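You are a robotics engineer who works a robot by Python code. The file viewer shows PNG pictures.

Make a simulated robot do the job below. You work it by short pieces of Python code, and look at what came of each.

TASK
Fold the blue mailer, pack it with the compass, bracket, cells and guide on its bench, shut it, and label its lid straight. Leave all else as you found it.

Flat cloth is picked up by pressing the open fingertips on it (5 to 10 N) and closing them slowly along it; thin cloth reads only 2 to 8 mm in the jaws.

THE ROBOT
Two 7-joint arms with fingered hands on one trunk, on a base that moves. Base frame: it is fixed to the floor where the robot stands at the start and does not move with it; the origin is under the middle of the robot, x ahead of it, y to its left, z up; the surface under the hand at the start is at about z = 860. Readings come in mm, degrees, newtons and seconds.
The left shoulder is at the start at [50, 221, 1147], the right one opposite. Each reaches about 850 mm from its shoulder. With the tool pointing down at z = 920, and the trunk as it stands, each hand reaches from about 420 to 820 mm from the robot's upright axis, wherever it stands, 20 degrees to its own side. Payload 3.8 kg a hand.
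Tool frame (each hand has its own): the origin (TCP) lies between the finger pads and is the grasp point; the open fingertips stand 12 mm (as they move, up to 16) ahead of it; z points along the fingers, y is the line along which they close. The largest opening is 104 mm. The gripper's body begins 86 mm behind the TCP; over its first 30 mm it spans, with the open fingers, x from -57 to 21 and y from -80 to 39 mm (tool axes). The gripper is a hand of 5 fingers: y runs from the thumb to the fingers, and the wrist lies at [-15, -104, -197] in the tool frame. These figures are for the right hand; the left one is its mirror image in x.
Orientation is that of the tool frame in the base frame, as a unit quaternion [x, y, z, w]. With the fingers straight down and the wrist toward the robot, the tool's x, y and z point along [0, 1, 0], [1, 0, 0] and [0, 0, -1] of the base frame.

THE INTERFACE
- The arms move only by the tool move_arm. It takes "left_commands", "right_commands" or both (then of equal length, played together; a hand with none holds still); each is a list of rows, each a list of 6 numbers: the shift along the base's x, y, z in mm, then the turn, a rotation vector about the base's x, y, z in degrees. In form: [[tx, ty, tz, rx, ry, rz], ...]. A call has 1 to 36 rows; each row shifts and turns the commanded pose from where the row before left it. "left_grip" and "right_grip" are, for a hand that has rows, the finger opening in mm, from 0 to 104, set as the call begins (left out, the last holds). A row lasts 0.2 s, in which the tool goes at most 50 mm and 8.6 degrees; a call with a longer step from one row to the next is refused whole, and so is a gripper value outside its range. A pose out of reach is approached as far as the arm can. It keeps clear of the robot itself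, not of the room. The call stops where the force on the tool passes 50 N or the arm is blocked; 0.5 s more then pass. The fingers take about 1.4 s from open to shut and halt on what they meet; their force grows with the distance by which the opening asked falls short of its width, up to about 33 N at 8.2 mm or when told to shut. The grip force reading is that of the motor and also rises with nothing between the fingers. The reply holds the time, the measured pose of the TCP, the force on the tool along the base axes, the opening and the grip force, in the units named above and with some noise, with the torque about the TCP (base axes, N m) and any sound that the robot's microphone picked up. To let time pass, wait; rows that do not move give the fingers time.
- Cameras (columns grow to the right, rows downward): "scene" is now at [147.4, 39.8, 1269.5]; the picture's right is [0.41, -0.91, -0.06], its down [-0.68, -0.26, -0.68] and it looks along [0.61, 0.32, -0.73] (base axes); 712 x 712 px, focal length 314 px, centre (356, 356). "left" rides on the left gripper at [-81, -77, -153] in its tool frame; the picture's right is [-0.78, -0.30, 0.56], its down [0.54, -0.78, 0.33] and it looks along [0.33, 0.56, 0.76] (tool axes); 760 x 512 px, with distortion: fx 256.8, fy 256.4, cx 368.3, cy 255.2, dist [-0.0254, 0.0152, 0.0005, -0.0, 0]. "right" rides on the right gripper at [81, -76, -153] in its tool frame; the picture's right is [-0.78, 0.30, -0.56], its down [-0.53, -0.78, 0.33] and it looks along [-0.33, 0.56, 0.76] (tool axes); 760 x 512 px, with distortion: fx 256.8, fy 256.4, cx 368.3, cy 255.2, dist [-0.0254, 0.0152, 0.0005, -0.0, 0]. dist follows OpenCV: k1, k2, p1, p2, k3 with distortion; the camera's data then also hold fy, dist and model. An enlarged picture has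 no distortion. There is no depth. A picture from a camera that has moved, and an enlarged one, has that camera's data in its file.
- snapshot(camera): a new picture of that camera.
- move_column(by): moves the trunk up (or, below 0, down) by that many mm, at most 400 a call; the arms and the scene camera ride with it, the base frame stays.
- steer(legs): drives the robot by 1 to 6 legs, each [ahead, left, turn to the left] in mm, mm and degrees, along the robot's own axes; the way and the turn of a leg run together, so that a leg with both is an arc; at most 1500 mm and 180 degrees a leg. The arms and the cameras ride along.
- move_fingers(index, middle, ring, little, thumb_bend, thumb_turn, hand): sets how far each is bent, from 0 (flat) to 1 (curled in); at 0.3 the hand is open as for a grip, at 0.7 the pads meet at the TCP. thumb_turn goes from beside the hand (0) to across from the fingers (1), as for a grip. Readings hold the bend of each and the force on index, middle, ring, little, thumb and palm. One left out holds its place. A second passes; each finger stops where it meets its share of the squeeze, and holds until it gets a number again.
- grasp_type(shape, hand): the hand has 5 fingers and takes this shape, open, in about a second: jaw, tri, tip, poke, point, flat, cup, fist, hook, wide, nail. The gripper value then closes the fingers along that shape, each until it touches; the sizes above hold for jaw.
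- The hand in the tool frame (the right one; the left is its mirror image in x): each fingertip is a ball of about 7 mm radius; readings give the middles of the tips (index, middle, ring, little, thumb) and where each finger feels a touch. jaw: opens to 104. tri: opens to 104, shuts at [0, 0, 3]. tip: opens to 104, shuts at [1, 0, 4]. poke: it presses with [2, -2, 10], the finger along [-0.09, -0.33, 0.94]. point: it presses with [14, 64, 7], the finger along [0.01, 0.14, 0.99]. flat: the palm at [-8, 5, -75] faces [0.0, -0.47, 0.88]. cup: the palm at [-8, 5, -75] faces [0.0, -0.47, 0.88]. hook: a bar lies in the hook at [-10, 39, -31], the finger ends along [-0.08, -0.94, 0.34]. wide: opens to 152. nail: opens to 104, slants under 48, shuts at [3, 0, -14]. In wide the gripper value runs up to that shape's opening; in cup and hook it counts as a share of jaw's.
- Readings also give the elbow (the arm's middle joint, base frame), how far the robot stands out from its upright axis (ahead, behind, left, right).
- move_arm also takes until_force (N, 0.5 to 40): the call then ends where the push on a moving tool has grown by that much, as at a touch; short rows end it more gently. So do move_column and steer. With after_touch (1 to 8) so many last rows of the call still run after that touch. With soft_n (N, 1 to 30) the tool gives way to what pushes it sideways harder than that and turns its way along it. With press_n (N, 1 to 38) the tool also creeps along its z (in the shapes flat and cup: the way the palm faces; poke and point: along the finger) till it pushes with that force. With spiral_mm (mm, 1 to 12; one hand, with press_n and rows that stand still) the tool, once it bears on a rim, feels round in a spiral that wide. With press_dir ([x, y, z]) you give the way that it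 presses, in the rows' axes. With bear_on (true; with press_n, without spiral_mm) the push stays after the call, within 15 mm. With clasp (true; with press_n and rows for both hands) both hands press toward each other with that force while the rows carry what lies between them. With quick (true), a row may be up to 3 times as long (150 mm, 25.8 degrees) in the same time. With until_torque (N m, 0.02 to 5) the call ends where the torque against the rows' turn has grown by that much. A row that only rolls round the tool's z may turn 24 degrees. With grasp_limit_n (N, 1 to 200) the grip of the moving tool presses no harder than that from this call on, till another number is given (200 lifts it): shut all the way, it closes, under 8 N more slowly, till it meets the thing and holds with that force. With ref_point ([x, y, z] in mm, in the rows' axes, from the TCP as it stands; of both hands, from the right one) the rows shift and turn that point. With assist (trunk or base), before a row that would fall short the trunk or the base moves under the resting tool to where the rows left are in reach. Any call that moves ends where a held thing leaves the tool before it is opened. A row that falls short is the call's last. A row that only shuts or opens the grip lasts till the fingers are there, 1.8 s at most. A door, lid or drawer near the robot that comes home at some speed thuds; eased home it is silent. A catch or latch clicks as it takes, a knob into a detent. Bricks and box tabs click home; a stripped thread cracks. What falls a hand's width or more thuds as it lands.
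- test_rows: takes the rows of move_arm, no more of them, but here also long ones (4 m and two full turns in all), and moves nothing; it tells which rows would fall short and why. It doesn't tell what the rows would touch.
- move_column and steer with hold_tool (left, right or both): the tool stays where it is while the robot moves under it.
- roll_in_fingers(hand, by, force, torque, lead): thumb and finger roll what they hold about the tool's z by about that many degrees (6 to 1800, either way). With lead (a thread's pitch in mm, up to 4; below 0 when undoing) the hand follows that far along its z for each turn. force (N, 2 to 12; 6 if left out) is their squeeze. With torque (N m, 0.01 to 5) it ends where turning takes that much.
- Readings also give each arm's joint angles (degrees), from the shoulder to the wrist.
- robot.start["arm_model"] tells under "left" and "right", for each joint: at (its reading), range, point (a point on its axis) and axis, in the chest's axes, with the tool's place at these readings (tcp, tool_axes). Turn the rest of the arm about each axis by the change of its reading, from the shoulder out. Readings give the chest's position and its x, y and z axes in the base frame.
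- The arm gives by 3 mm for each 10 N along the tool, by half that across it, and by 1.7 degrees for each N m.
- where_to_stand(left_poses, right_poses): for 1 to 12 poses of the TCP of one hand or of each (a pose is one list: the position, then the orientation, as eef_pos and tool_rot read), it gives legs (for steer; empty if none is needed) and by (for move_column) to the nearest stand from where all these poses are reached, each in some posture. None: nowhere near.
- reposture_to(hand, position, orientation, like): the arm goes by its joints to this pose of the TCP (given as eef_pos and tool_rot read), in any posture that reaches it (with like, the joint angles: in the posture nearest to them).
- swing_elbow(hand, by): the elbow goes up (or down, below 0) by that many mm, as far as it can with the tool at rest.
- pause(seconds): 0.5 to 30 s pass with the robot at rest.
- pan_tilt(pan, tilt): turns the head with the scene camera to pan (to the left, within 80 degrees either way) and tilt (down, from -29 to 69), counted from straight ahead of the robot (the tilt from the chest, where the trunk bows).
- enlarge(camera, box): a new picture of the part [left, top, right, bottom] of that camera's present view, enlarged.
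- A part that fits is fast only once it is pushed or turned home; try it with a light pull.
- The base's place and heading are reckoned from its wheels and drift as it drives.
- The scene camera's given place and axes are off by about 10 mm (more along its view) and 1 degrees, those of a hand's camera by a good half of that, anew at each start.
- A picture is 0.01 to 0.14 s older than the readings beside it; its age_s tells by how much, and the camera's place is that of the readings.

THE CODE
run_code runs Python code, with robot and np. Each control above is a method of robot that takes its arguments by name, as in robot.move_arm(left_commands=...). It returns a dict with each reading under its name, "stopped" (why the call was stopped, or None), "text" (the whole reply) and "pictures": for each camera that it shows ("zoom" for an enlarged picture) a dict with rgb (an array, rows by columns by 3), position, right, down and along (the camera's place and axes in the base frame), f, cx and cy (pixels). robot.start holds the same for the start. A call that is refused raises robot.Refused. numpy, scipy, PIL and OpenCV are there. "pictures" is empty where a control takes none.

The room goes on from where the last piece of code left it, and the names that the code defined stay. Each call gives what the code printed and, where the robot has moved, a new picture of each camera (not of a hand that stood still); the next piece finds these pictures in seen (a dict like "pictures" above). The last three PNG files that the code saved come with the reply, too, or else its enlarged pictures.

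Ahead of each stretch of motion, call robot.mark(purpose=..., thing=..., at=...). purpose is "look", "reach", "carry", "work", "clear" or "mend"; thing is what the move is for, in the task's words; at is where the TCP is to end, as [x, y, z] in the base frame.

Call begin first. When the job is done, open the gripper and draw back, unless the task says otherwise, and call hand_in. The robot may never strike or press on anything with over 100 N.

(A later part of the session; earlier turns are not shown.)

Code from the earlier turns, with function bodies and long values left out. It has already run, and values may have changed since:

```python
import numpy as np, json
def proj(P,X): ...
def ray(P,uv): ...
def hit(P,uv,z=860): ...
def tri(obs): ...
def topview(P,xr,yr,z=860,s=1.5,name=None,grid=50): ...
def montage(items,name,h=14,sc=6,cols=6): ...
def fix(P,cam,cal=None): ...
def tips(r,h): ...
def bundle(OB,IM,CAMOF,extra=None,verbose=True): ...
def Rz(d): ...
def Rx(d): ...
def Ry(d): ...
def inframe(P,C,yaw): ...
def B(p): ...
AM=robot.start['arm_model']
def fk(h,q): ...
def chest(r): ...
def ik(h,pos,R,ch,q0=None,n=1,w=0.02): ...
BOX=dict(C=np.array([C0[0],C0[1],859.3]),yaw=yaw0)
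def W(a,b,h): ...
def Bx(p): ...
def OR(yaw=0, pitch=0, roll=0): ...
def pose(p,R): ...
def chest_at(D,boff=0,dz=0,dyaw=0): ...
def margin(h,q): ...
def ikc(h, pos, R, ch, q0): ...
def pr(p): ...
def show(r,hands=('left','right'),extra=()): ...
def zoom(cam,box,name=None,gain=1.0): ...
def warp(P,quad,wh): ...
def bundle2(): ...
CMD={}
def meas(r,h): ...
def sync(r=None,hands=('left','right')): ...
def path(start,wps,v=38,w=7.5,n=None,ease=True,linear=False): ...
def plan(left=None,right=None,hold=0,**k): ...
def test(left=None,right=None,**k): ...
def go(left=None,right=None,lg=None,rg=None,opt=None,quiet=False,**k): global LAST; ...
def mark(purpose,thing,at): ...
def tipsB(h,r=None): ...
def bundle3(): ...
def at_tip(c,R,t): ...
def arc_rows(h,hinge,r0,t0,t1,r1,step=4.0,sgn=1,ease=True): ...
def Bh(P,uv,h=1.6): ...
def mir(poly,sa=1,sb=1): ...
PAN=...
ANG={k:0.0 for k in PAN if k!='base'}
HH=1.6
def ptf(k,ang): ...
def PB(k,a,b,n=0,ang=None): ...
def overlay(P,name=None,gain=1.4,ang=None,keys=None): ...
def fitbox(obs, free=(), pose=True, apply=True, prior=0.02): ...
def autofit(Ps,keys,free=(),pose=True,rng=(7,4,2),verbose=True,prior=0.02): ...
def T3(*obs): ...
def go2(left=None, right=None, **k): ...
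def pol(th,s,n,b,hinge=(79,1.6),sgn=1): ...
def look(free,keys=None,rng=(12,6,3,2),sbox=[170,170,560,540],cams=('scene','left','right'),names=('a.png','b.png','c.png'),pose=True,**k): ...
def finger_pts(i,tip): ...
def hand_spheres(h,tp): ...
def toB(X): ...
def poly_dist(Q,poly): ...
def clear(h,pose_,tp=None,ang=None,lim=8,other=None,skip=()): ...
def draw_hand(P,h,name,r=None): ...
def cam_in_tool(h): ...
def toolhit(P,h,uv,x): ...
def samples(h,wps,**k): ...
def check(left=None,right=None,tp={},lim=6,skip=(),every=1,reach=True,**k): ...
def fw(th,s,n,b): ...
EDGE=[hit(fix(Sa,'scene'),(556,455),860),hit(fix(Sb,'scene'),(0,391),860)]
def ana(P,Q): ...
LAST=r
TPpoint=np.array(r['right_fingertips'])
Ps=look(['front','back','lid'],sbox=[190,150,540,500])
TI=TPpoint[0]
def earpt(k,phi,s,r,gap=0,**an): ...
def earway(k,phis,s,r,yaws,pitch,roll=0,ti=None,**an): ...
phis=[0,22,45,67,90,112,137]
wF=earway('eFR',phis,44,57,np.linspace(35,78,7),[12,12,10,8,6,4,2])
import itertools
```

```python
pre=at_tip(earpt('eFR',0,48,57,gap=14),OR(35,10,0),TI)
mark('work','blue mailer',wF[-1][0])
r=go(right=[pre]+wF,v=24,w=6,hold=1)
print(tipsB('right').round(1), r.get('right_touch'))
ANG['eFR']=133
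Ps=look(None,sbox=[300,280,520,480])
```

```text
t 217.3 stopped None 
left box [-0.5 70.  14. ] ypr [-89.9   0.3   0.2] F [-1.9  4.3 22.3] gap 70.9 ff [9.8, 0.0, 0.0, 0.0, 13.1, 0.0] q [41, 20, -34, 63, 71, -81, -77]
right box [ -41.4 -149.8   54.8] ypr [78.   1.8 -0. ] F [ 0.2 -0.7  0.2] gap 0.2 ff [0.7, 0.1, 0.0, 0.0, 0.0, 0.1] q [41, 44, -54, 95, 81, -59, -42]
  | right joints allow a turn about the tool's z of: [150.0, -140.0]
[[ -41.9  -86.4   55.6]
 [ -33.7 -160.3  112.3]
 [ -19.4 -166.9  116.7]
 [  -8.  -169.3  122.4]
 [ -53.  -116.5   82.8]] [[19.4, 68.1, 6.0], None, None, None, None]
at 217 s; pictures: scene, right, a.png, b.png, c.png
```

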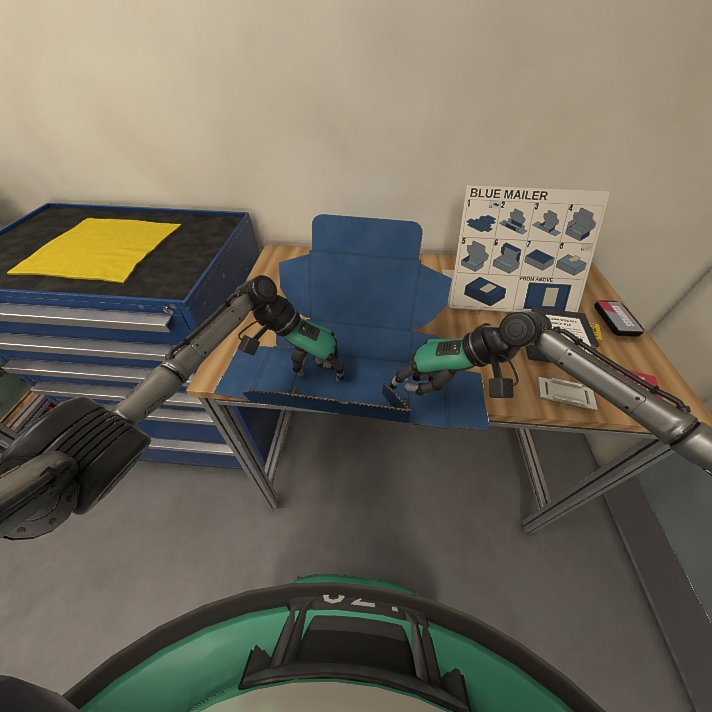

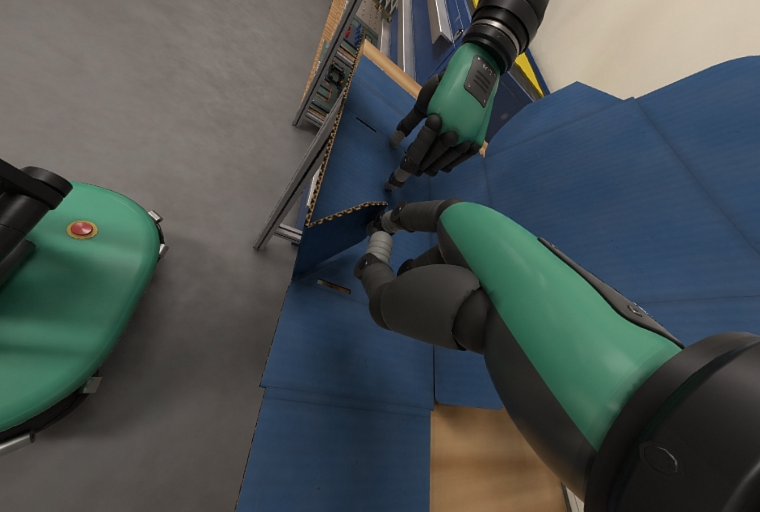

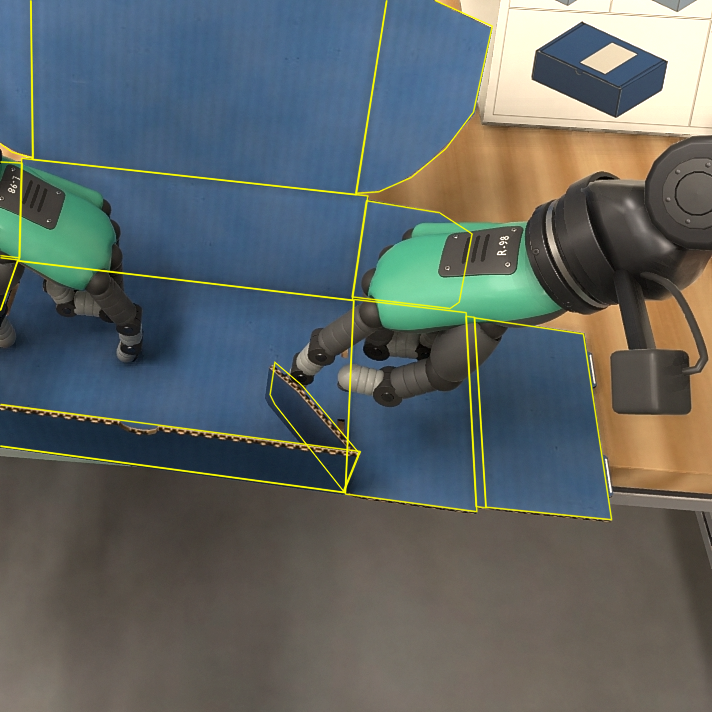

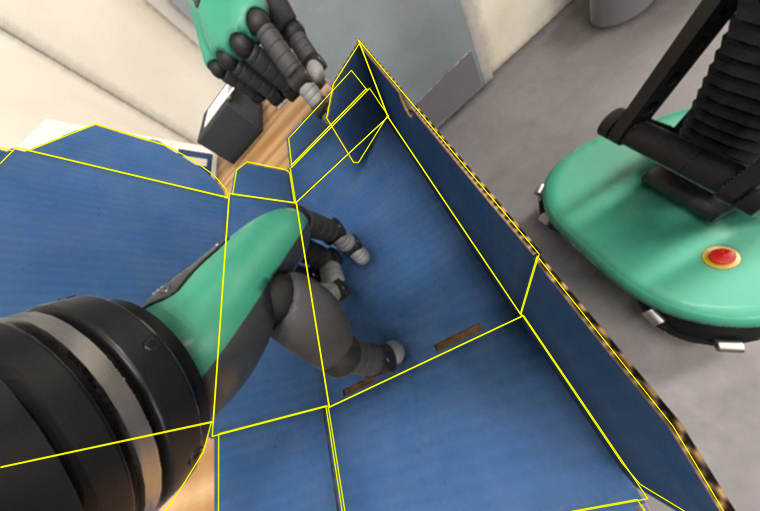

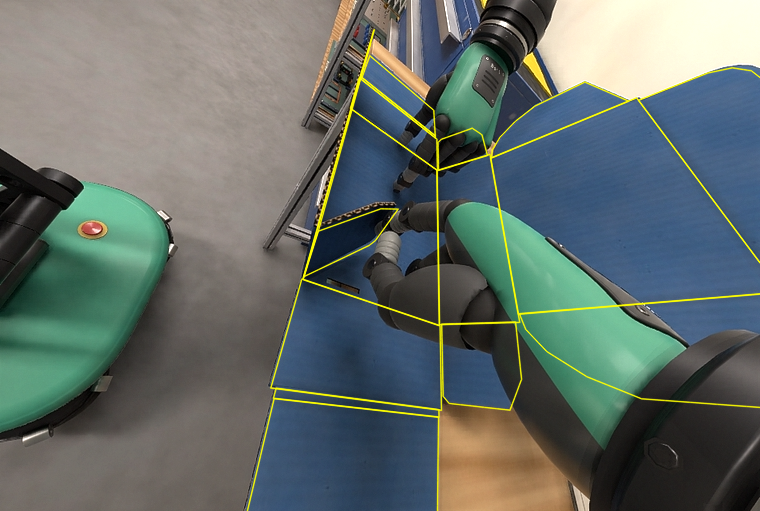

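```python
ANG['eFR']=78
wB=earway('eBR',phis,[36,38,38,38,40,42,42],[62,62,61,60,58,57,57],np.linspace(72,55,7),np.linspace(14,0,7),0)
ent=[at_tip((-8,-104,64),OR(78,4,0),TI),at_tip((35,-180,60),OR(76,8,0),TI),at_tip((80,-226,48),OR(72,10,0),TI),at_tip((120,-222,42),OR(70,12,0),TI),at_tip((123,-188,40),OR(70,14,0),TI)]
check(right=ent,tp={'right':TPpoint},lim=8,v=34,w=7)
for ph,w_ in zip(phis,wB): print(ph,np.round(Bx(w_[0]+w_[1]@TI)),clear('right',w_,TPpoint,{'eBR':ph+8},lim=10))
test(right=ent+wB[1:],v=30)
```

```text
0 right [ -23. -155.   59.] ['eFR:th0.90 -0', 'eFR:mid1 4']
1 right [  -1. -174.   61.] ['eFR:thT 7']
8 right [ 117. -249.   27.] ['eBR:idx2 6']
9 rows: every row is in reach
0 [ 104. -184.   29.] ['eBR:idx1 -5']
22 [  84. -183.   42.] ['eBR:idx1 0']
45 [  64. -172.   52.] ['eBR:idx1 3']
67 [  51. -154.   59.] ['eBR:idx2 5']
90 [  47. -131.   64.] ['eBR:idx2 7']
112 [  49. -109.   65.] ['eBR:idxT 8']
137 [ 59. -87.  60.] ['eBR:idxT 8']
every row is in reach
right fingertips at the last pose, as now bent (base frame): [[503.0, 201.0, 919.0], [466.0, 138.0, 979.0], [473.0, 125.0, 983.0], [481.0, 116.0, 988.0], [477.0, 184.0, 947.0]]
at 217 s; pictures: scene
```

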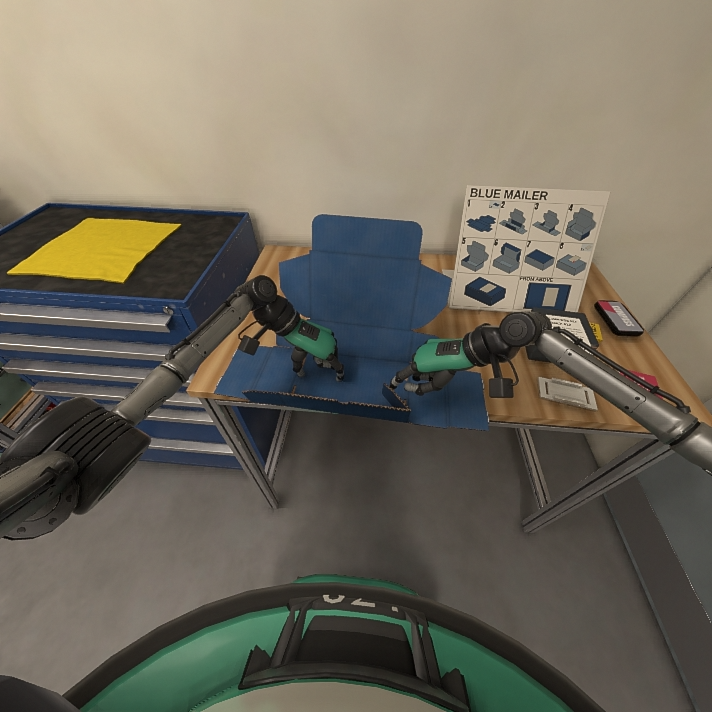

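```python
mark('reach','blue mailer',ent[-1][0])
r=go2(right=ent,v=34,w=7,quiet=True); print(r['stopped'],r['right_finger forces'])
mark('work','blue mailer',wB[-1][0])
r=go(right=wB[1:],v=24,w=6,hold=1)
print(tipsB('right').round(1), r.get('right_touch'))
ANG['eBR']=133
Ps=look(['back','lid'],sbox=[300,230,540,470],pose=False)
```

```text
None [0.0, 0.0, 0.0, 0.0, 0.0, 0.1]
t 221.9 stopped None 
left box [ 0.5 67.5 13.9] ypr [-89.9  -0.    0.3] F [-1.7  2.1 22. ] gap 70.3 ff [6.3, 0.0, 0.1, 0.0, 15.2, 0.1] q [42, 20, -34, 63, 71, -81, -77]
right box [  37.7 -146.4   61.2] ypr [55.   0.  -0.4] F [-1.1 -0.6  0.2] gap 96.2 ff [0.6, 0.1, 0.1, 0.1, 0.0, 0.0] q [48, 36, -56, 85, 66, -55, -18]
  | right joints allow a turn about the tool's z of: [170.0, -70.0]
[[  62.3  -86.2   62.6]
 [  41.4 -157.4  119. ]
 [  52.1 -169.   123.5]
 [  61.8 -175.5  129.3]
 [  40.4 -110.4   88.2]] [[11.0, 69.8, 5.4], None, None, None, None]
shift [-0. -0.] dyaw -0.0 {'back': 53.7, 'lid': 9.3} n [178, 54, 76] med 0.82
at 222 s; pictures: scene, right, a.png, b.png, c.png
```

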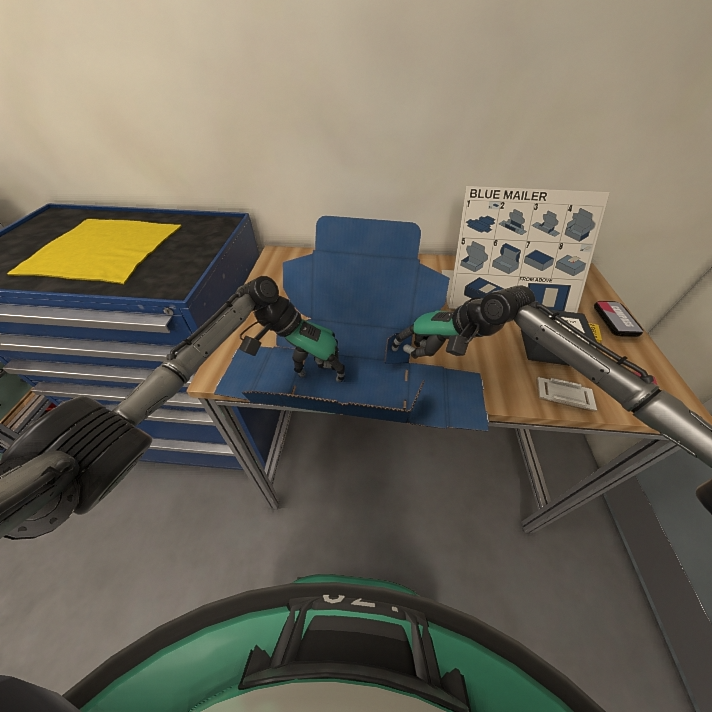

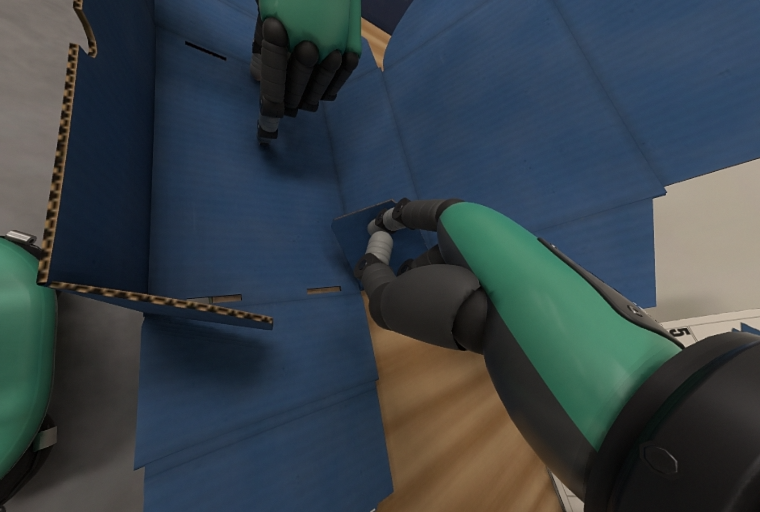

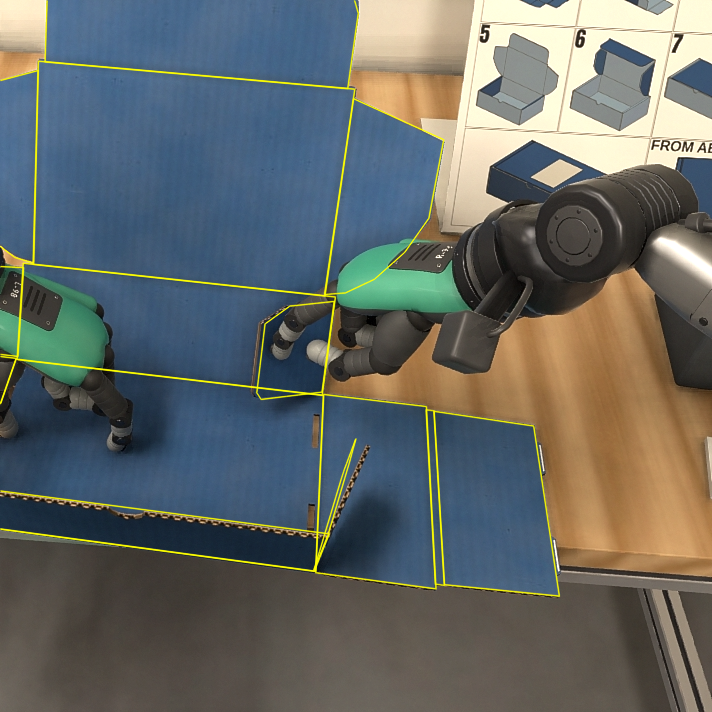

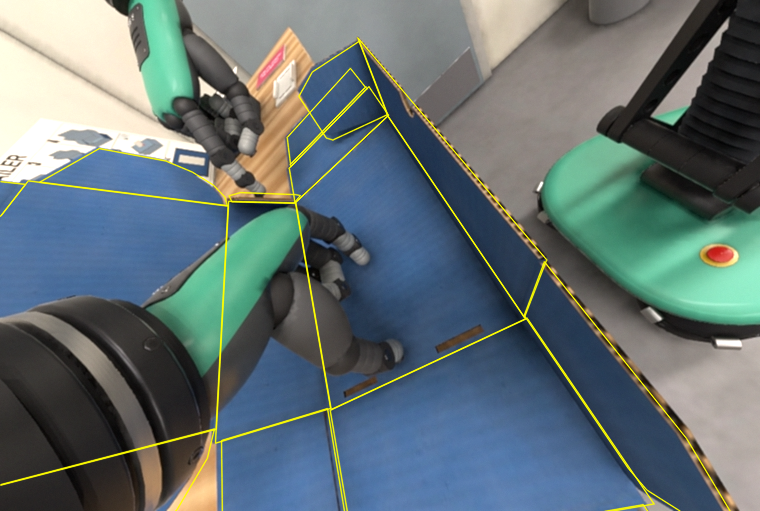

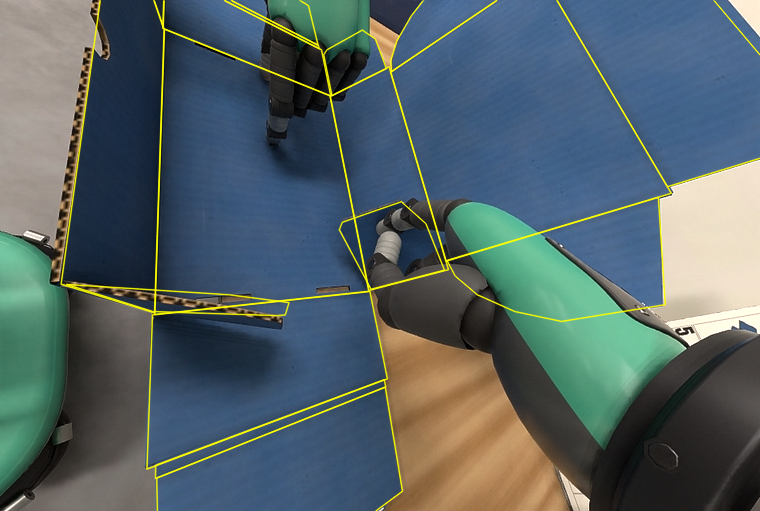

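```python
ANG.update(eFR=73,eBR=72,back=62,lid=9)
print('edge',np.round([Bx(e) for e in EDGE],1))
Z=zoom('scene',[420,350,520,450],'a.png',1.3)
TJ=np.array([[6,59,3],[-11,59,4],[-28,60,0],[-43,57,-19],[0,-60,2]],float); TJ0=np.array([[6,7,4],[-11,7,4],[-27,8,0],[-42,10,-12],[0,-8,3]],float)
def jaw(g,h='right'):
    f=g/104; t=TJ0+(TJ-TJ0)*f; t[:,2]+=4*4*f*(1-f)
    return t*[-1 if h=='left' else 1,1,1]
def contact(h,pose_,tp,keys,ang):
    a=dict(ANG); a.update(ang); nm,P,rad=hand_spheres(h,tp); X=toB(pose_[0]+P@pose_[1].T); best=(1e9,)
    for k in keys:
        R,t=ptf(k,a); Q=(X-t)@R; d=np.hypot(poly_dist(Q[:,:2],PAN[k][2]),Q[:,2]-HH/2)-rad-HH/2; i=np.argmin(d)
        if d[i]<best[0]: best=(d[i],k,nm[i],np.round(Q[i]))
    return best
def rest_angle(h,pose_,tp,f,rng):
    s=h[0].upper()
    for x in rng:
        c=contact(h,pose_,tp,['o'+s,'t'+s,'i'+s],f(x))
        if c[0]<=0: return x,c[1:]
    return None
def sidept(s,a,rr,o,t,i,gap=0):
    an=dict(ANG); an.update({'o'+s:o,'t'+s:t,'i'+s:i}); sg=1 if s=='L' else -1
    return PB('i'+s,a,sg*(209.5+rr),-(8.8+gap),an)
spec=[(0,-57,48,14,20,45),(15,-55,48,2,30,45),(32,-48,50,0,50,43),(50,-32,52,0,72,38),(70,-12,55,0,86,33),(90,-4,58,0,90,28)]
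wS=[]
for th,a_,rr,gp,yw,pt in spec:
    w_=at_tip(sidept('R',a_,rr,th,0,0,gp),OR(yw,pt,0),TJ[1]); wS.append(w_)
    print(th,np.round(Bx(w_[0])),rest_angle('right',w_,TJ,lambda x:{'oR':x},np.arange(120,-20,-1)),clear('right',w_,TJ,{'oR':th},skip=('oR','tR','iR')), np.round(toB(w_[0]+TJ@w_[1].T))[[0,2,4]].tolist())
test(right=[at_tip((10,-140,115),OR(50,10,0),TI),at_tip((-130,-260,40),OR(25,40,0),TI)]+wS)
```

```text
edge [[ -33.4 -291.4    0. ]
 [ -74.3  338.     0. ]]
0 [-103. -262.  -60.] (np.int64(7), ('iR', 'mid1', array([ -80., -266.,   -4.]))) ['table:ringT 1'] [[-63.0, -242.0, -20.0], [-53.0, -274.0, -18.0], [-141.0, -276.0, -104.0]]
15 [ -99. -268.  -13.] (np.int64(25), ('iR', 'mid1', array([ -76., -279.,   -6.]))) [] [[-64.0, -241.0, 26.0], [-48.0, -272.0, 29.0], [-135.0, -289.0, -57.0]]
32 [ -86. -272.   29.] (np.int64(38), ('iR', 'idx1', array([ -71., -271.,   -6.]))) [] [[-61.0, -233.0, 67.0], [-36.0, -256.0, 70.0], [-113.0, -304.0, -14.0]]
50 [ -58. -262.   68.] (np.int64(53), ('iR', 'mid1', array([ -34., -285.,   -6.]))) [] [[-48.0, -214.0, 102.0], [-16.0, -226.0, 105.0], [-72.0, -306.0, 30.0]]
70 [ -27. -231.  102.] (np.int64(72), ('iR', 'mid2', array([ -12., -281.,   -7.]))) [] [[-29.0, -180.0, 131.0], [5.0, -183.0, 135.0], [-30.0, -280.0, 67.0]]
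90 [ -15. -187.  121.] (np.int64(90), ('iR', 'mid2', array([  -4., -285.,   -6.]))) [] [[-21.0, -133.0, 146.0], [13.0, -134.0, 149.0], [-15.0, -239.0, 91.0]]
every row is in reach
right fingertips at the last pose, as now bent (base frame): [[407.0, 180.0, 1009.0], [406.0, 88.0, 1028.0], [419.0, 80.0, 1030.0], [430.0, 75.0, 1035.0], [391.0, 142.0, 1018.0]]
at 222 s; pictures: scene, a.png
```

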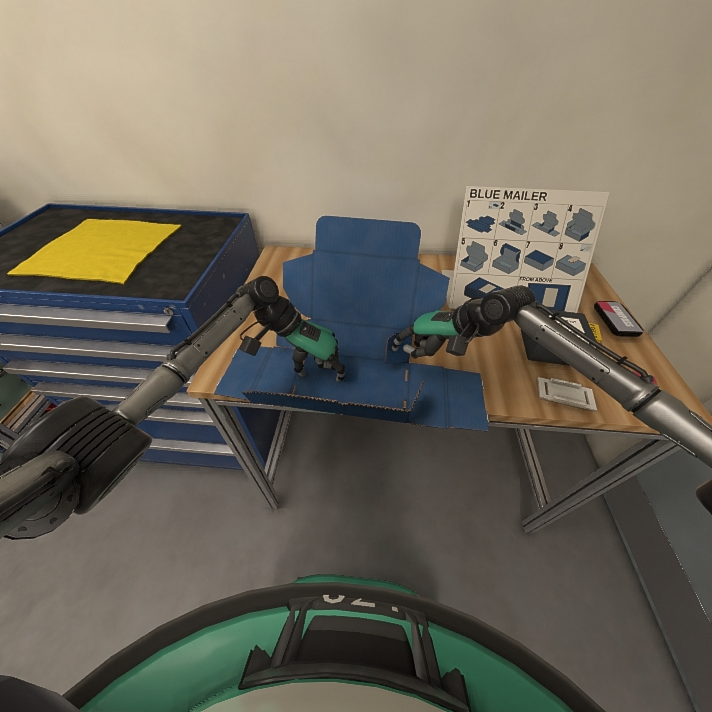

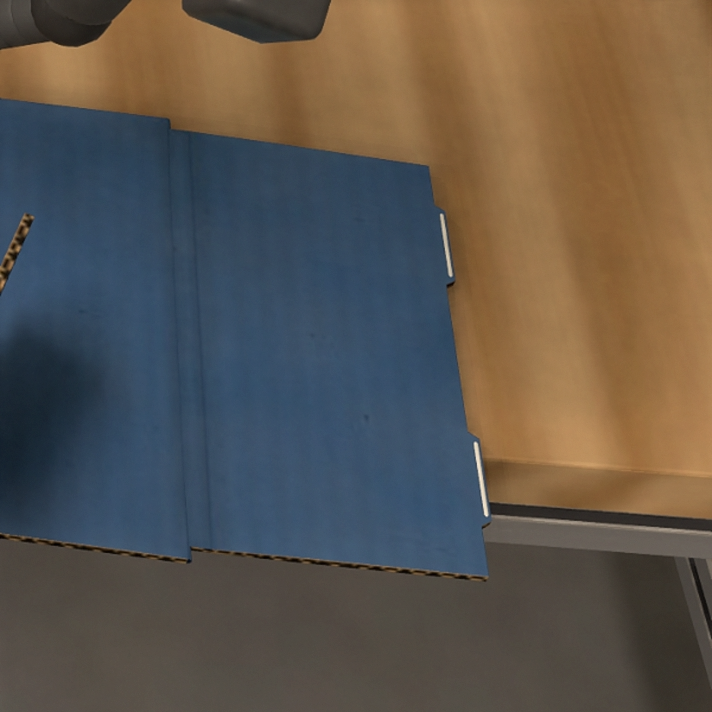

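```python
print([np.round(x) for x in AM['left']['range']])
TN104=np.array(LAST['left_fingertips']); TN104[0]=[-6,59,3]; TN104[4]=[0,-60,2]
up=[(W(0,75,110),OR(-70,0,0))]
for yw in (35,45,55):
    R=OR(yw,18,0); w_=at_tip((100,190,48),R,TN104[0])
    print('B',yw,np.round(toB(w_[0]+TN104@R.T))[[0,4]].tolist(),clear('left',w_,TN104,{'back':84},lim=10,other=(wS[-1],TJ)))
    print(robot.test_rows(**plan(left=up+[(w_[0]+[0,0,90],R),w_]))['text'].split('\n')[0][:250])
    print(ikc('left',w_[0],R,chest(LAST),LAST['left_joint angles']))
TJL=TJ*[-1,1,1]
for yw in (-30,-15,0):
    R=OR(yw,-15,0); w_=at_tip((-92,70,42),R,TJL[4])
    print('F',yw,np.round(toB(w_[0]+TJL@R.T)).tolist(),clear('left',w_,TJL,{'front':88},lim=10,other=(wS[-1],TJ)))
    print(robot.test_rows(**plan(left=up+[(w_[0]+[0,0,90],R),w_]))['text'].split('\n')[0][:250])
    print(ikc('left',w_[0],R,chest(LAST),LAST['left_joint angles']))
```

```text
[array([-66., 170.]), array([-23., 147.]), array([-147.,  147.]), array([  2., 144.]), array([-164.,  164.]), array([-115.,  115.]), array([-172.,  172.])]
B 35 [[100.0, 190.0, 48.0], [4.0, 130.0, 12.0]] ['base:thT 4', 'eBL:idx1 1', 'oL:thT 2', 'table:thT 4']
every row is in reach
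(0.0, array([ 21.,  18., -33.,  90., -24., -73.,  68.]), 41)
B 45 [[100.0, 190.0, 48.0], [16.0, 114.0, 12.0]] ['base:thT 2', 'eBL:idx1 1', 'wL:idx0 7', 'oL:thT 6', 'table:thT 4']
every row is in reach
(0.0, array([ 25.,  11., -34.,  83., -30., -81.,  74.]), 34)
B 55 [[100.0, 190.0, 48.0], [30.0, 100.0, 12.0]] ['base:thT 2', 'lid:cam -2', 'eBL:idx1 2', 'wL:idx0 0', 'table:thT 4']
every row is in reach
(0.0, array([ 31.,   6., -35.,  73., -33., -87.,  82.]), 28)
F -30 [[4.0, 7.0, 10.0], [13.0, 22.0, 9.0], [23.0, 36.0, 13.0], [32.0, 48.0, 32.0], [-92.0, 70.0, 42.0]] ['base:midT 0', 'base:idxT 1', 'base:ringT 4', 'front:th0.58 0', 'table:midT 2']
every row is in reach
(0.0, array([ 55.,  37., -74.,  94.,  53., -65.,  23.]), 50)
F -15 [[17.0, 35.0, 10.0], [21.0, 51.0, 9.0], [28.0, 67.0, 13.0], [34.0, 81.0, 32.0], [-92.0, 70.0, 42.0]] ['base:midT 0', 'base:idxT 1', 'base:ringT 4', 'front:th0.58 0', 'table:midT 2']
every row is in reach
(0.0, array([ 56.,  38., -75.,  95.,  48., -67.,  39.]), 48)
F 0 [[23.0, 64.0, 10.0], [22.0, 81.0, 9.0], [24.0, 98.0, 13.0], [26.0, 113.0, 32.0], [-92.0, 70.0, 42.0]] ['base:midT 0', 'base:idxT 1', 'base:ringT 4', 'front:th0.58 -0', 'table:midT 2']
every row is in reach
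(0.0, array([ 58.,  39., -77.,  96.,  45., -70.,  56.]), 45)
at 222 s; pictures: scene
```

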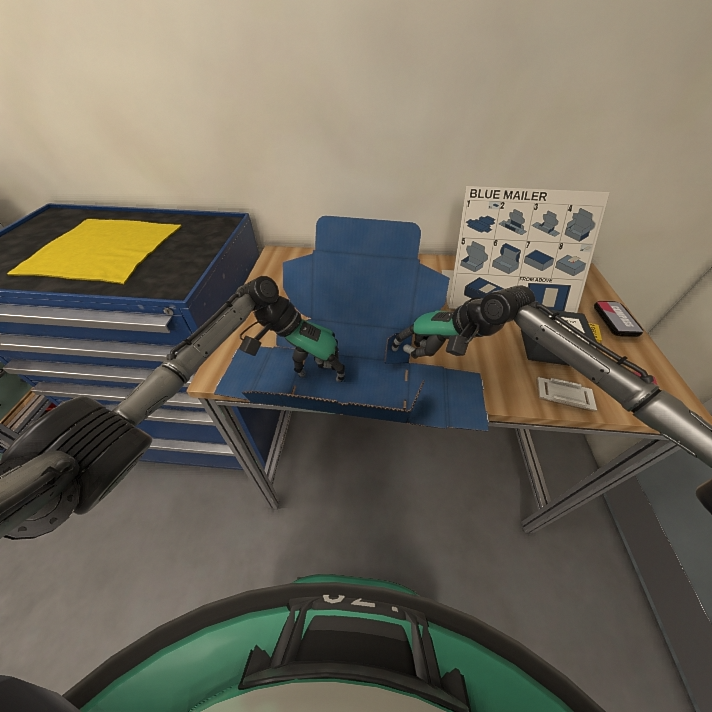

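```python
RF=OR(-15,-15,0)
LF=at_tip((-91.5,70,44),RF,TN104[4]); print(np.round(toB(LF[0]+TN104@RF.T)))
lw=[(W(0,68,70),OR(-85,0,0)),at_tip((-45,112,108),OR(-55,-6,0),TN104[4]),at_tip((-112,80,104),OR(-22,-12,0),TN104[4]),at_tip((-113,71,72),RF,TN104[4]),at_tip((-102,70,52),RF,TN104[4]),LF]
spec=[(0,-57,46,24,18,50),(12,-55,46,6,28,50),(30,-48,48,0,50,46),(50,-32,50,0,72,40),(70,-12,53,0,86,34),(90,-4,55,0,90,28)]
wS=[]
for th,a_,rr,gp,yw,pt in spec:
    w_=at_tip(sidept('R',a_,rr,th,0,0,gp),OR(yw,pt,0),TJ[1]); wS.append(w_)
    print(th,np.round(Bx(w_[0])),rest_angle('right',w_,TJ,lambda x:{'oR':x},np.arange(120,-20,-1)),clear('right',w_,TJ,{'oR':th},skip=('oR','tR','iR'),other=(LF,TN104)), np.round(toB(w_[0]+TJ@w_[1].T))[[0,2,4]].tolist())
rw=[at_tip((36,-98,88),OR(54,2,0),TI),at_tip((5,-150,116),OR(48,10,0),TI),at_tip((-75,-235,90),OR(32,30,0),TI),at_tip((-118,-262,5),OR(18,50,0),TI)]
check(left=lw,right=rw,tp={'left':TN104,'right':TPpoint},lim=8,v=36)
print(ikc('right',wS[0][0],wS[0][1],chest(LAST),LAST['right_joint angles']))
test(right=rw+wS)
```

```text
[[ 18.  35.  12.]
 [-25.  62.  76.]
 [-21.  77.  86.]
 [-17.  89.  92.]
 [-91.  70.  44.]]
0 [ -99. -258.  -74.] (np.int64(1), ('iR', 'mid1', array([ -76., -262.,   -7.]))) ['table:ringT 2'] [[-63.0, -240.0, -31.0], [-54.0, -272.0, -28.0], [-135.0, -269.0, -121.0]]
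12 [ -96. -265.  -28.] (np.int64(20), ('iR', 'mid1', array([ -79., -275.,   -6.]))) [] [[-64.0, -241.0, 15.0], [-49.0, -272.0, 18.0], [-129.0, -283.0, -75.0]]
30 [ -85. -271.   21.] (np.int64(36), ('iR', 'mid1', array([ -60., -284.,   -6.]))) [] [[-61.0, -234.0, 61.0], [-36.0, -257.0, 64.0], [-110.0, -301.0, -23.0]]
50 [ -57. -260.   65.] (np.int64(53), ('iR', 'mid2', array([ -33., -275.,   -6.]))) [] [[-48.0, -213.0, 101.0], [-16.0, -225.0, 103.0], [-71.0, -302.0, 25.0]]
70 [ -27. -230.   99.] (np.int64(72), ('iR', 'mid2', array([ -12., -279.,   -7.]))) [] [[-29.0, -179.0, 130.0], [5.0, -182.0, 133.0], [-30.0, -278.0, 64.0]]
90 [ -15. -187.  118.] (np.int64(90), ('iR', 'mid2', array([  -4., -282.,   -6.]))) [] [[-21.0, -133.0, 143.0], [13.0, -134.0, 146.0], [-15.0, -239.0, 88.0]]
0 right [  26. -149.   74.] ['eBR:mid1 1']
12 left [-48.  55.  41.] ['front:th0.80 0']
13 left [-35.  55.  30.] ['base:idxT 3', 'front:th0.80 -11', 'table:idxT 5']
14 rows: every row is in reach
(0.0, array([ -5.,  47., -52.,  87.,  69.,  46., -28.]), 57)
every row is in reach
right fingertips at the last pose, as now bent (base frame): [[406.0, 180.0, 1006.0], [405.0, 88.0, 1025.0], [419.0, 80.0, 1027.0], [430.0, 75.0, 1031.0], [391.0, 142.0, 1015.0]]
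at 222 s; pictures: scene
```

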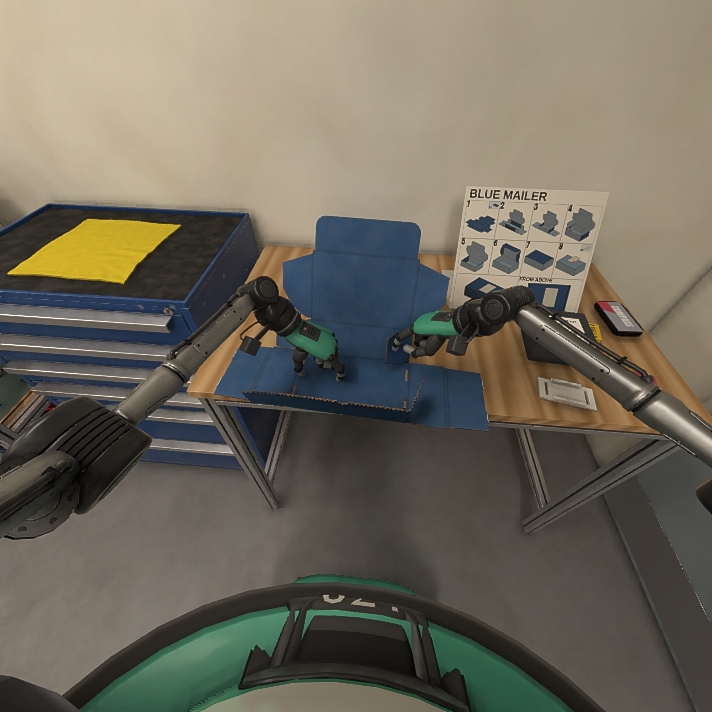

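```python
RP=OR(90,0,0)
fin=[at_tip(sidept('R',-4,55,91,90,0),OR(90,26,0),TJ[1]),(W(-12,-122,25),RP)]
t=robot.test_rows(**plan(right=rw+wS+fin,v=49,w=8.4,ease=False)); print(t['text'].split('\n')[0])
if 'every row' in t['text']:
    mark('reach','blue mailer',LF[0])
    r=go(left=[(CMD['left'][0]+[0,0,22],CMD['left'][1])],right=[at_tip((48,-92,74),OR(55,1,0),TI)],n=1,quiet=True); print(r['stopped'])
    r=go2(left=lw,right=rw,lg=104,v=36)
    print(tipsB('left').round(1))
    mark('work','blue mailer',LF[0]-[0,0,3])
    r=go(left=[(LF[0]-[0,0,2],RF)],n=1,hold=3,opt=dict(press_n=14,press_dir=[0,0,-1],bear_on=True))
    print(tipsB('left').round(1))
    mark('reach','blue mailer',wS[0][0])
    r=robot.grasp_type(shape='jaw',hand='right'); LAST=r; show(r); print(r['right_fingertips'])
    ANG['front']=88
    Ps=look(['front','back','lid','eBR','eFR'],sbox=[230,200,540,510])
```

```text
every row is in reach
None
t 227.2 stopped None 
left box [-35.3  55.5  25.9] ypr [-15.2 -13.9  -0.4] F [-4.7  1.7 13. ] gap 100.1 ff [8.8, 0.0, 0.0, 0.0, 4.0, 0.0] q [27, 22, -35, 96, 26, -82, 18]
right box [-153.5 -289.7  -40.2] ypr [18.4 50.  -0.3] F [ 0.8 -0.1  0. ] gap 0.0 ff [0.0, 0.0, 0.1, 0.1, 0.1, 0.1] q [-38, 14, 4, 100, -20, 30, 30]
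  | left joints allow a turn about the tool's z of: [100.0, -100.0]
  | right joints allow a turn about the tool's z of: [50.0, -200.0]
[[ 13.2  42.1   9.7]
 [-25.7  62.7  71.8]
 [-22.4  78.5  81.1]
 [-18.8  90.3  87.3]
 [-92.4  70.8  40. ]]
t 228.6 stopped None 
left box [-34.5  56.3  23.7] ypr [-15.  -13.7  -0.2] F [-4.   1.1 12.6] gap 95.6 ff [9.6, 0.0, 0.0, 0.0, 2.9, 0.0] q [27, 22, -35, 96, 26, -81, 18]
right box [-153.6 -289.9  -40.1] ypr [18.4 49.9 -0.3] F [-0.5  0.8  0.2] gap 0.0 ff [0.0, 0.0, 0.0, 0.0, 0.0, 0.1] q [-38, 14, 4, 100, -20, 30, 30]
  | left joints allow a turn about the tool's z of: [100.0, -100.0]
[[ 19.8  41.8   7.2]
 [-25.1  63.5  69.7]
 [-21.8  79.2  79. ]
 [-18.2  91.   85.3]
 [-89.4  71.4  34.6]]
t 229.9 stopped None 
left box [-34.7  56.6  23.3] ypr [-15.1 -13.3  -0.3] F [-3.8  1.  12.9] gap 92.8 ff [11.3, 0.0, 0.0, 0.0, 1.5, 0.0] q [27, 22, -35, 96, 25, -81, 18]
right box [-153.6 -289.7  -39.9] ypr [18.2 49.9 -0.2] F [0.3 0.4 0.5] gap 96.4 ff [0.0, 0.1, 0.0, 0.0, 0.0, 0.0] q [-38, 14, 4, 100, -20, 30, 30]
[[6.2, 59.0, 3.5], [-11.3, 54.7, 4.0], [-28.3, 53.0, 2.0], [-42.6, 45.8, -14.4], [1.1, -55.3, 2.7]]
shift [24.5  2.6] dyaw -3.32 {'front': 81.9, 'back': 70.3, 'lid': 5.2, 'eBR': 70.1, 'eFR': -2.4} n [151, 85, 211] med 0.89
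at 232 s; pictures: scene, right, left, a.png, b.png, c.png
```

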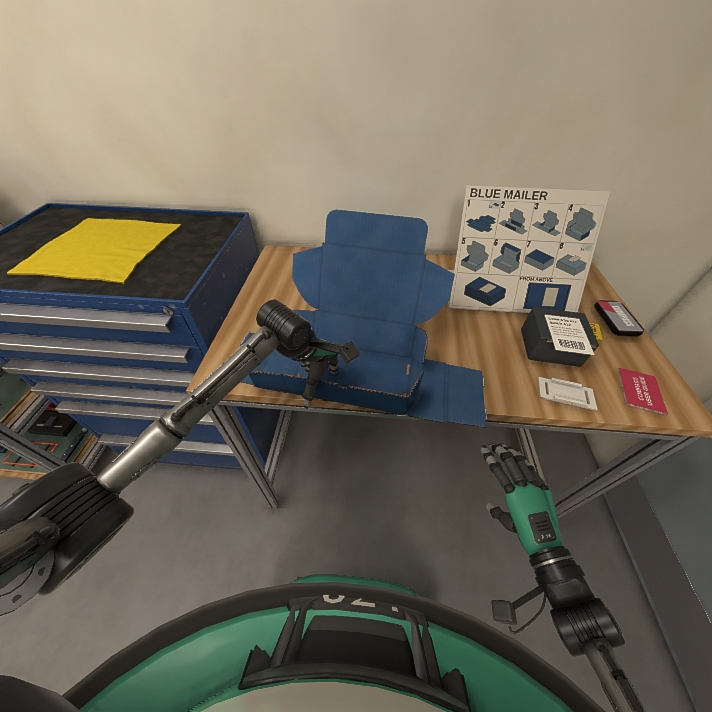

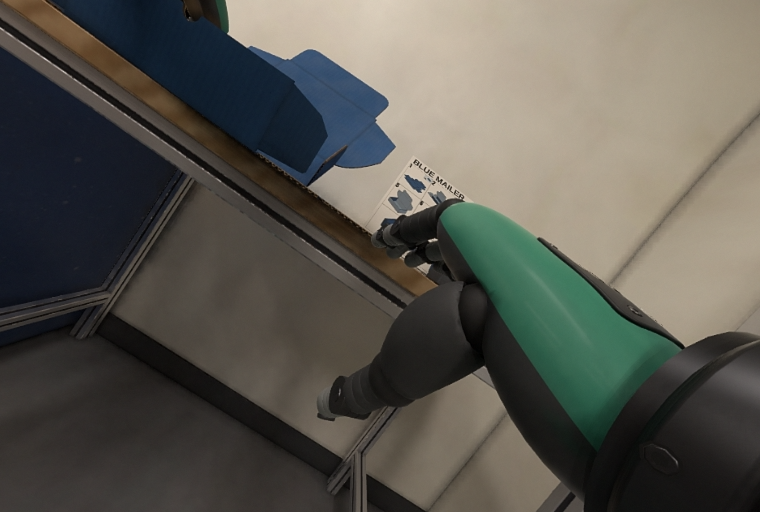

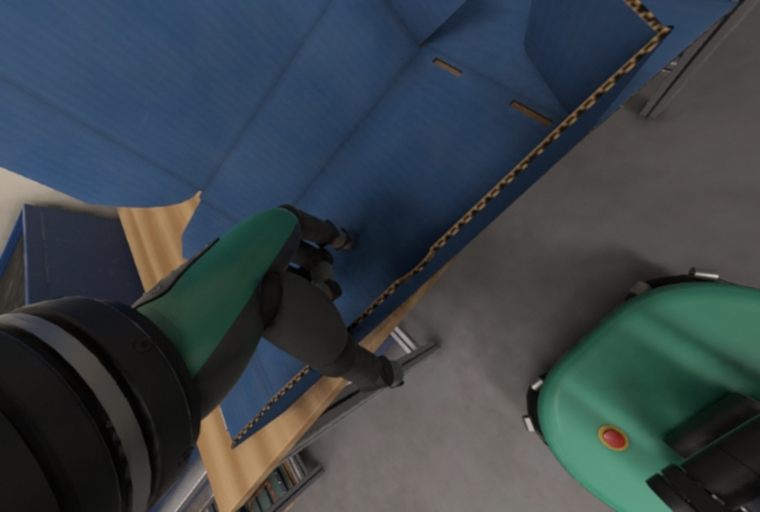

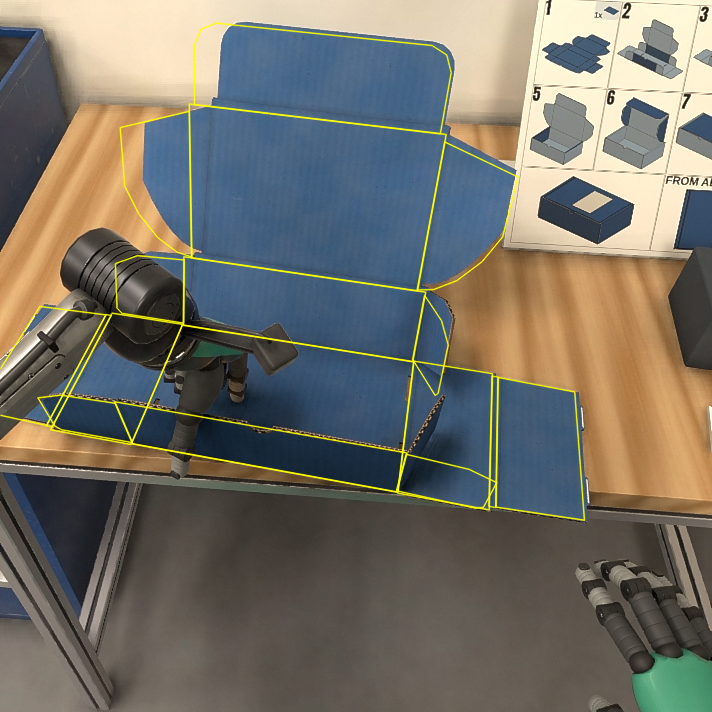

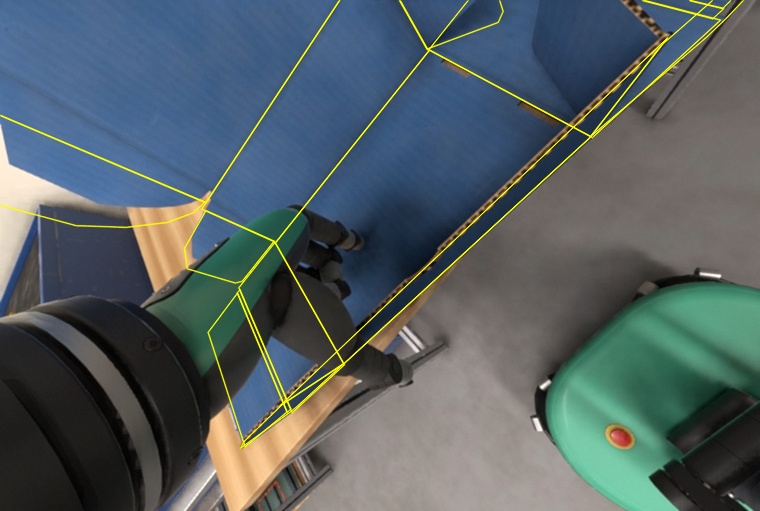

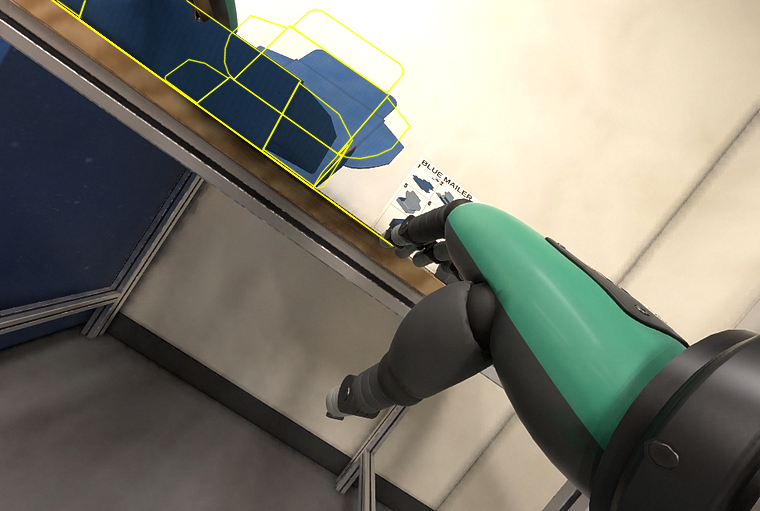

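```python
ANG.update(eFR=70,eBR=65,back=50,lid=9,front=82)
autofit(Ps,['base','back','lid','tuck','wL','wR','oR','iR','tR','front','eFL','eBL','iL','oL'],free=['front','back','lid'],rng=(12,8,5,3,2),pose=True)
for P,n in zip(Ps,'abc'): overlay(P,n+'.png')
print(BOX,np.round([Bx(e) for e in EDGE],1)); print(tipsB('left').round(1),LAST['left_touch'])
```

```text
shift [ 0.4 -3.7] dyaw -0.28 {'front': 81.3, 'back': 53.9, 'lid': 9.3} n [248, 93, 255] med 0.8
{'C': array([491.21, 292.63, 860.  ]), 'yaw': -18.631493476825337} [[ -39.8 -293.4    0. ]
 [-120.1  332.2    0. ]]
[[  -7.7   42.7    7.2]
 [ -54.3   61.7   69.3]
 [ -52.1   77.6   78.6]
 [ -49.3   89.6   84.8]
 [-115.7   63.9   33.5]] [[-2.7, 63.6, 5.6], None, None, None, [-1.9, -38.8, -45.3]]
at 232 s; pictures: a.png, b.png, c.png
```

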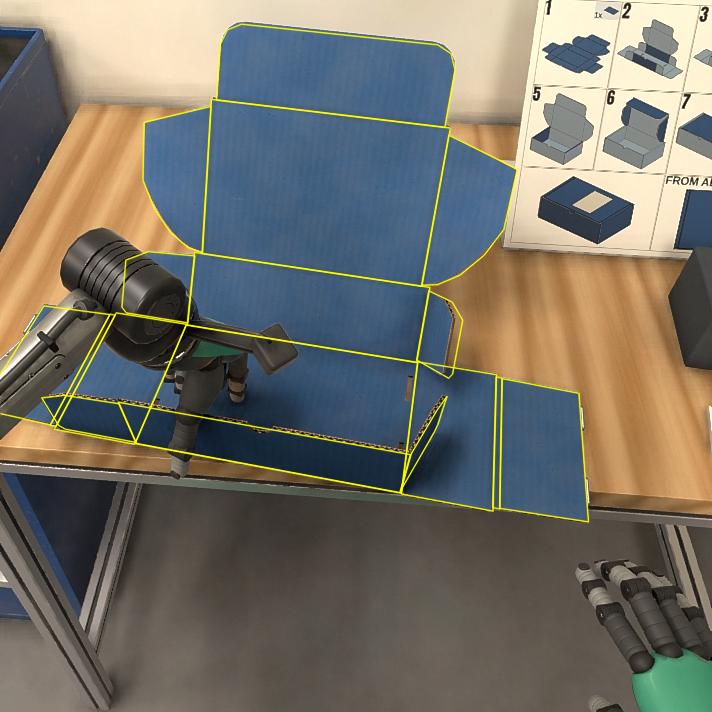

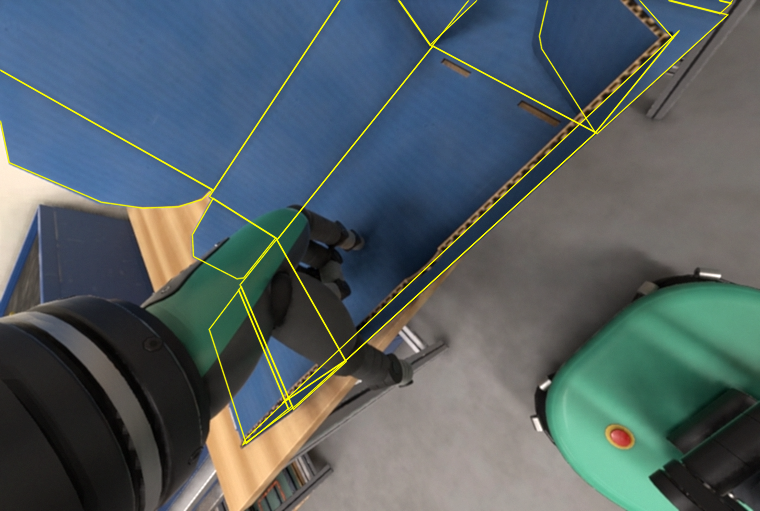

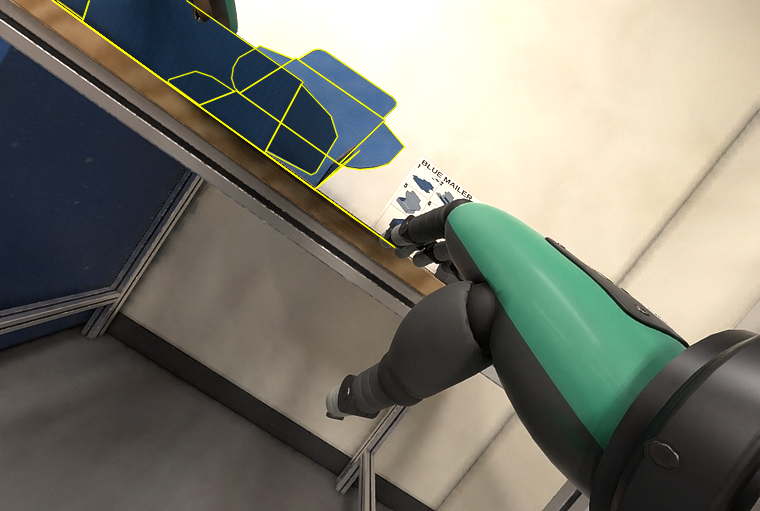

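```python
Zr=zoom('right',[280,170,620,450]); draw_hand(Zr,'right','a.png')
Zs=zoom('scene',[440,420,600,580]); draw_hand(Zs,'right','b.png')
Zs2=zoom('scene',[440,420,600,580],'c.png',1.6)
```

```text
at 236 s; pictures: a.png, b.png, c.png
```

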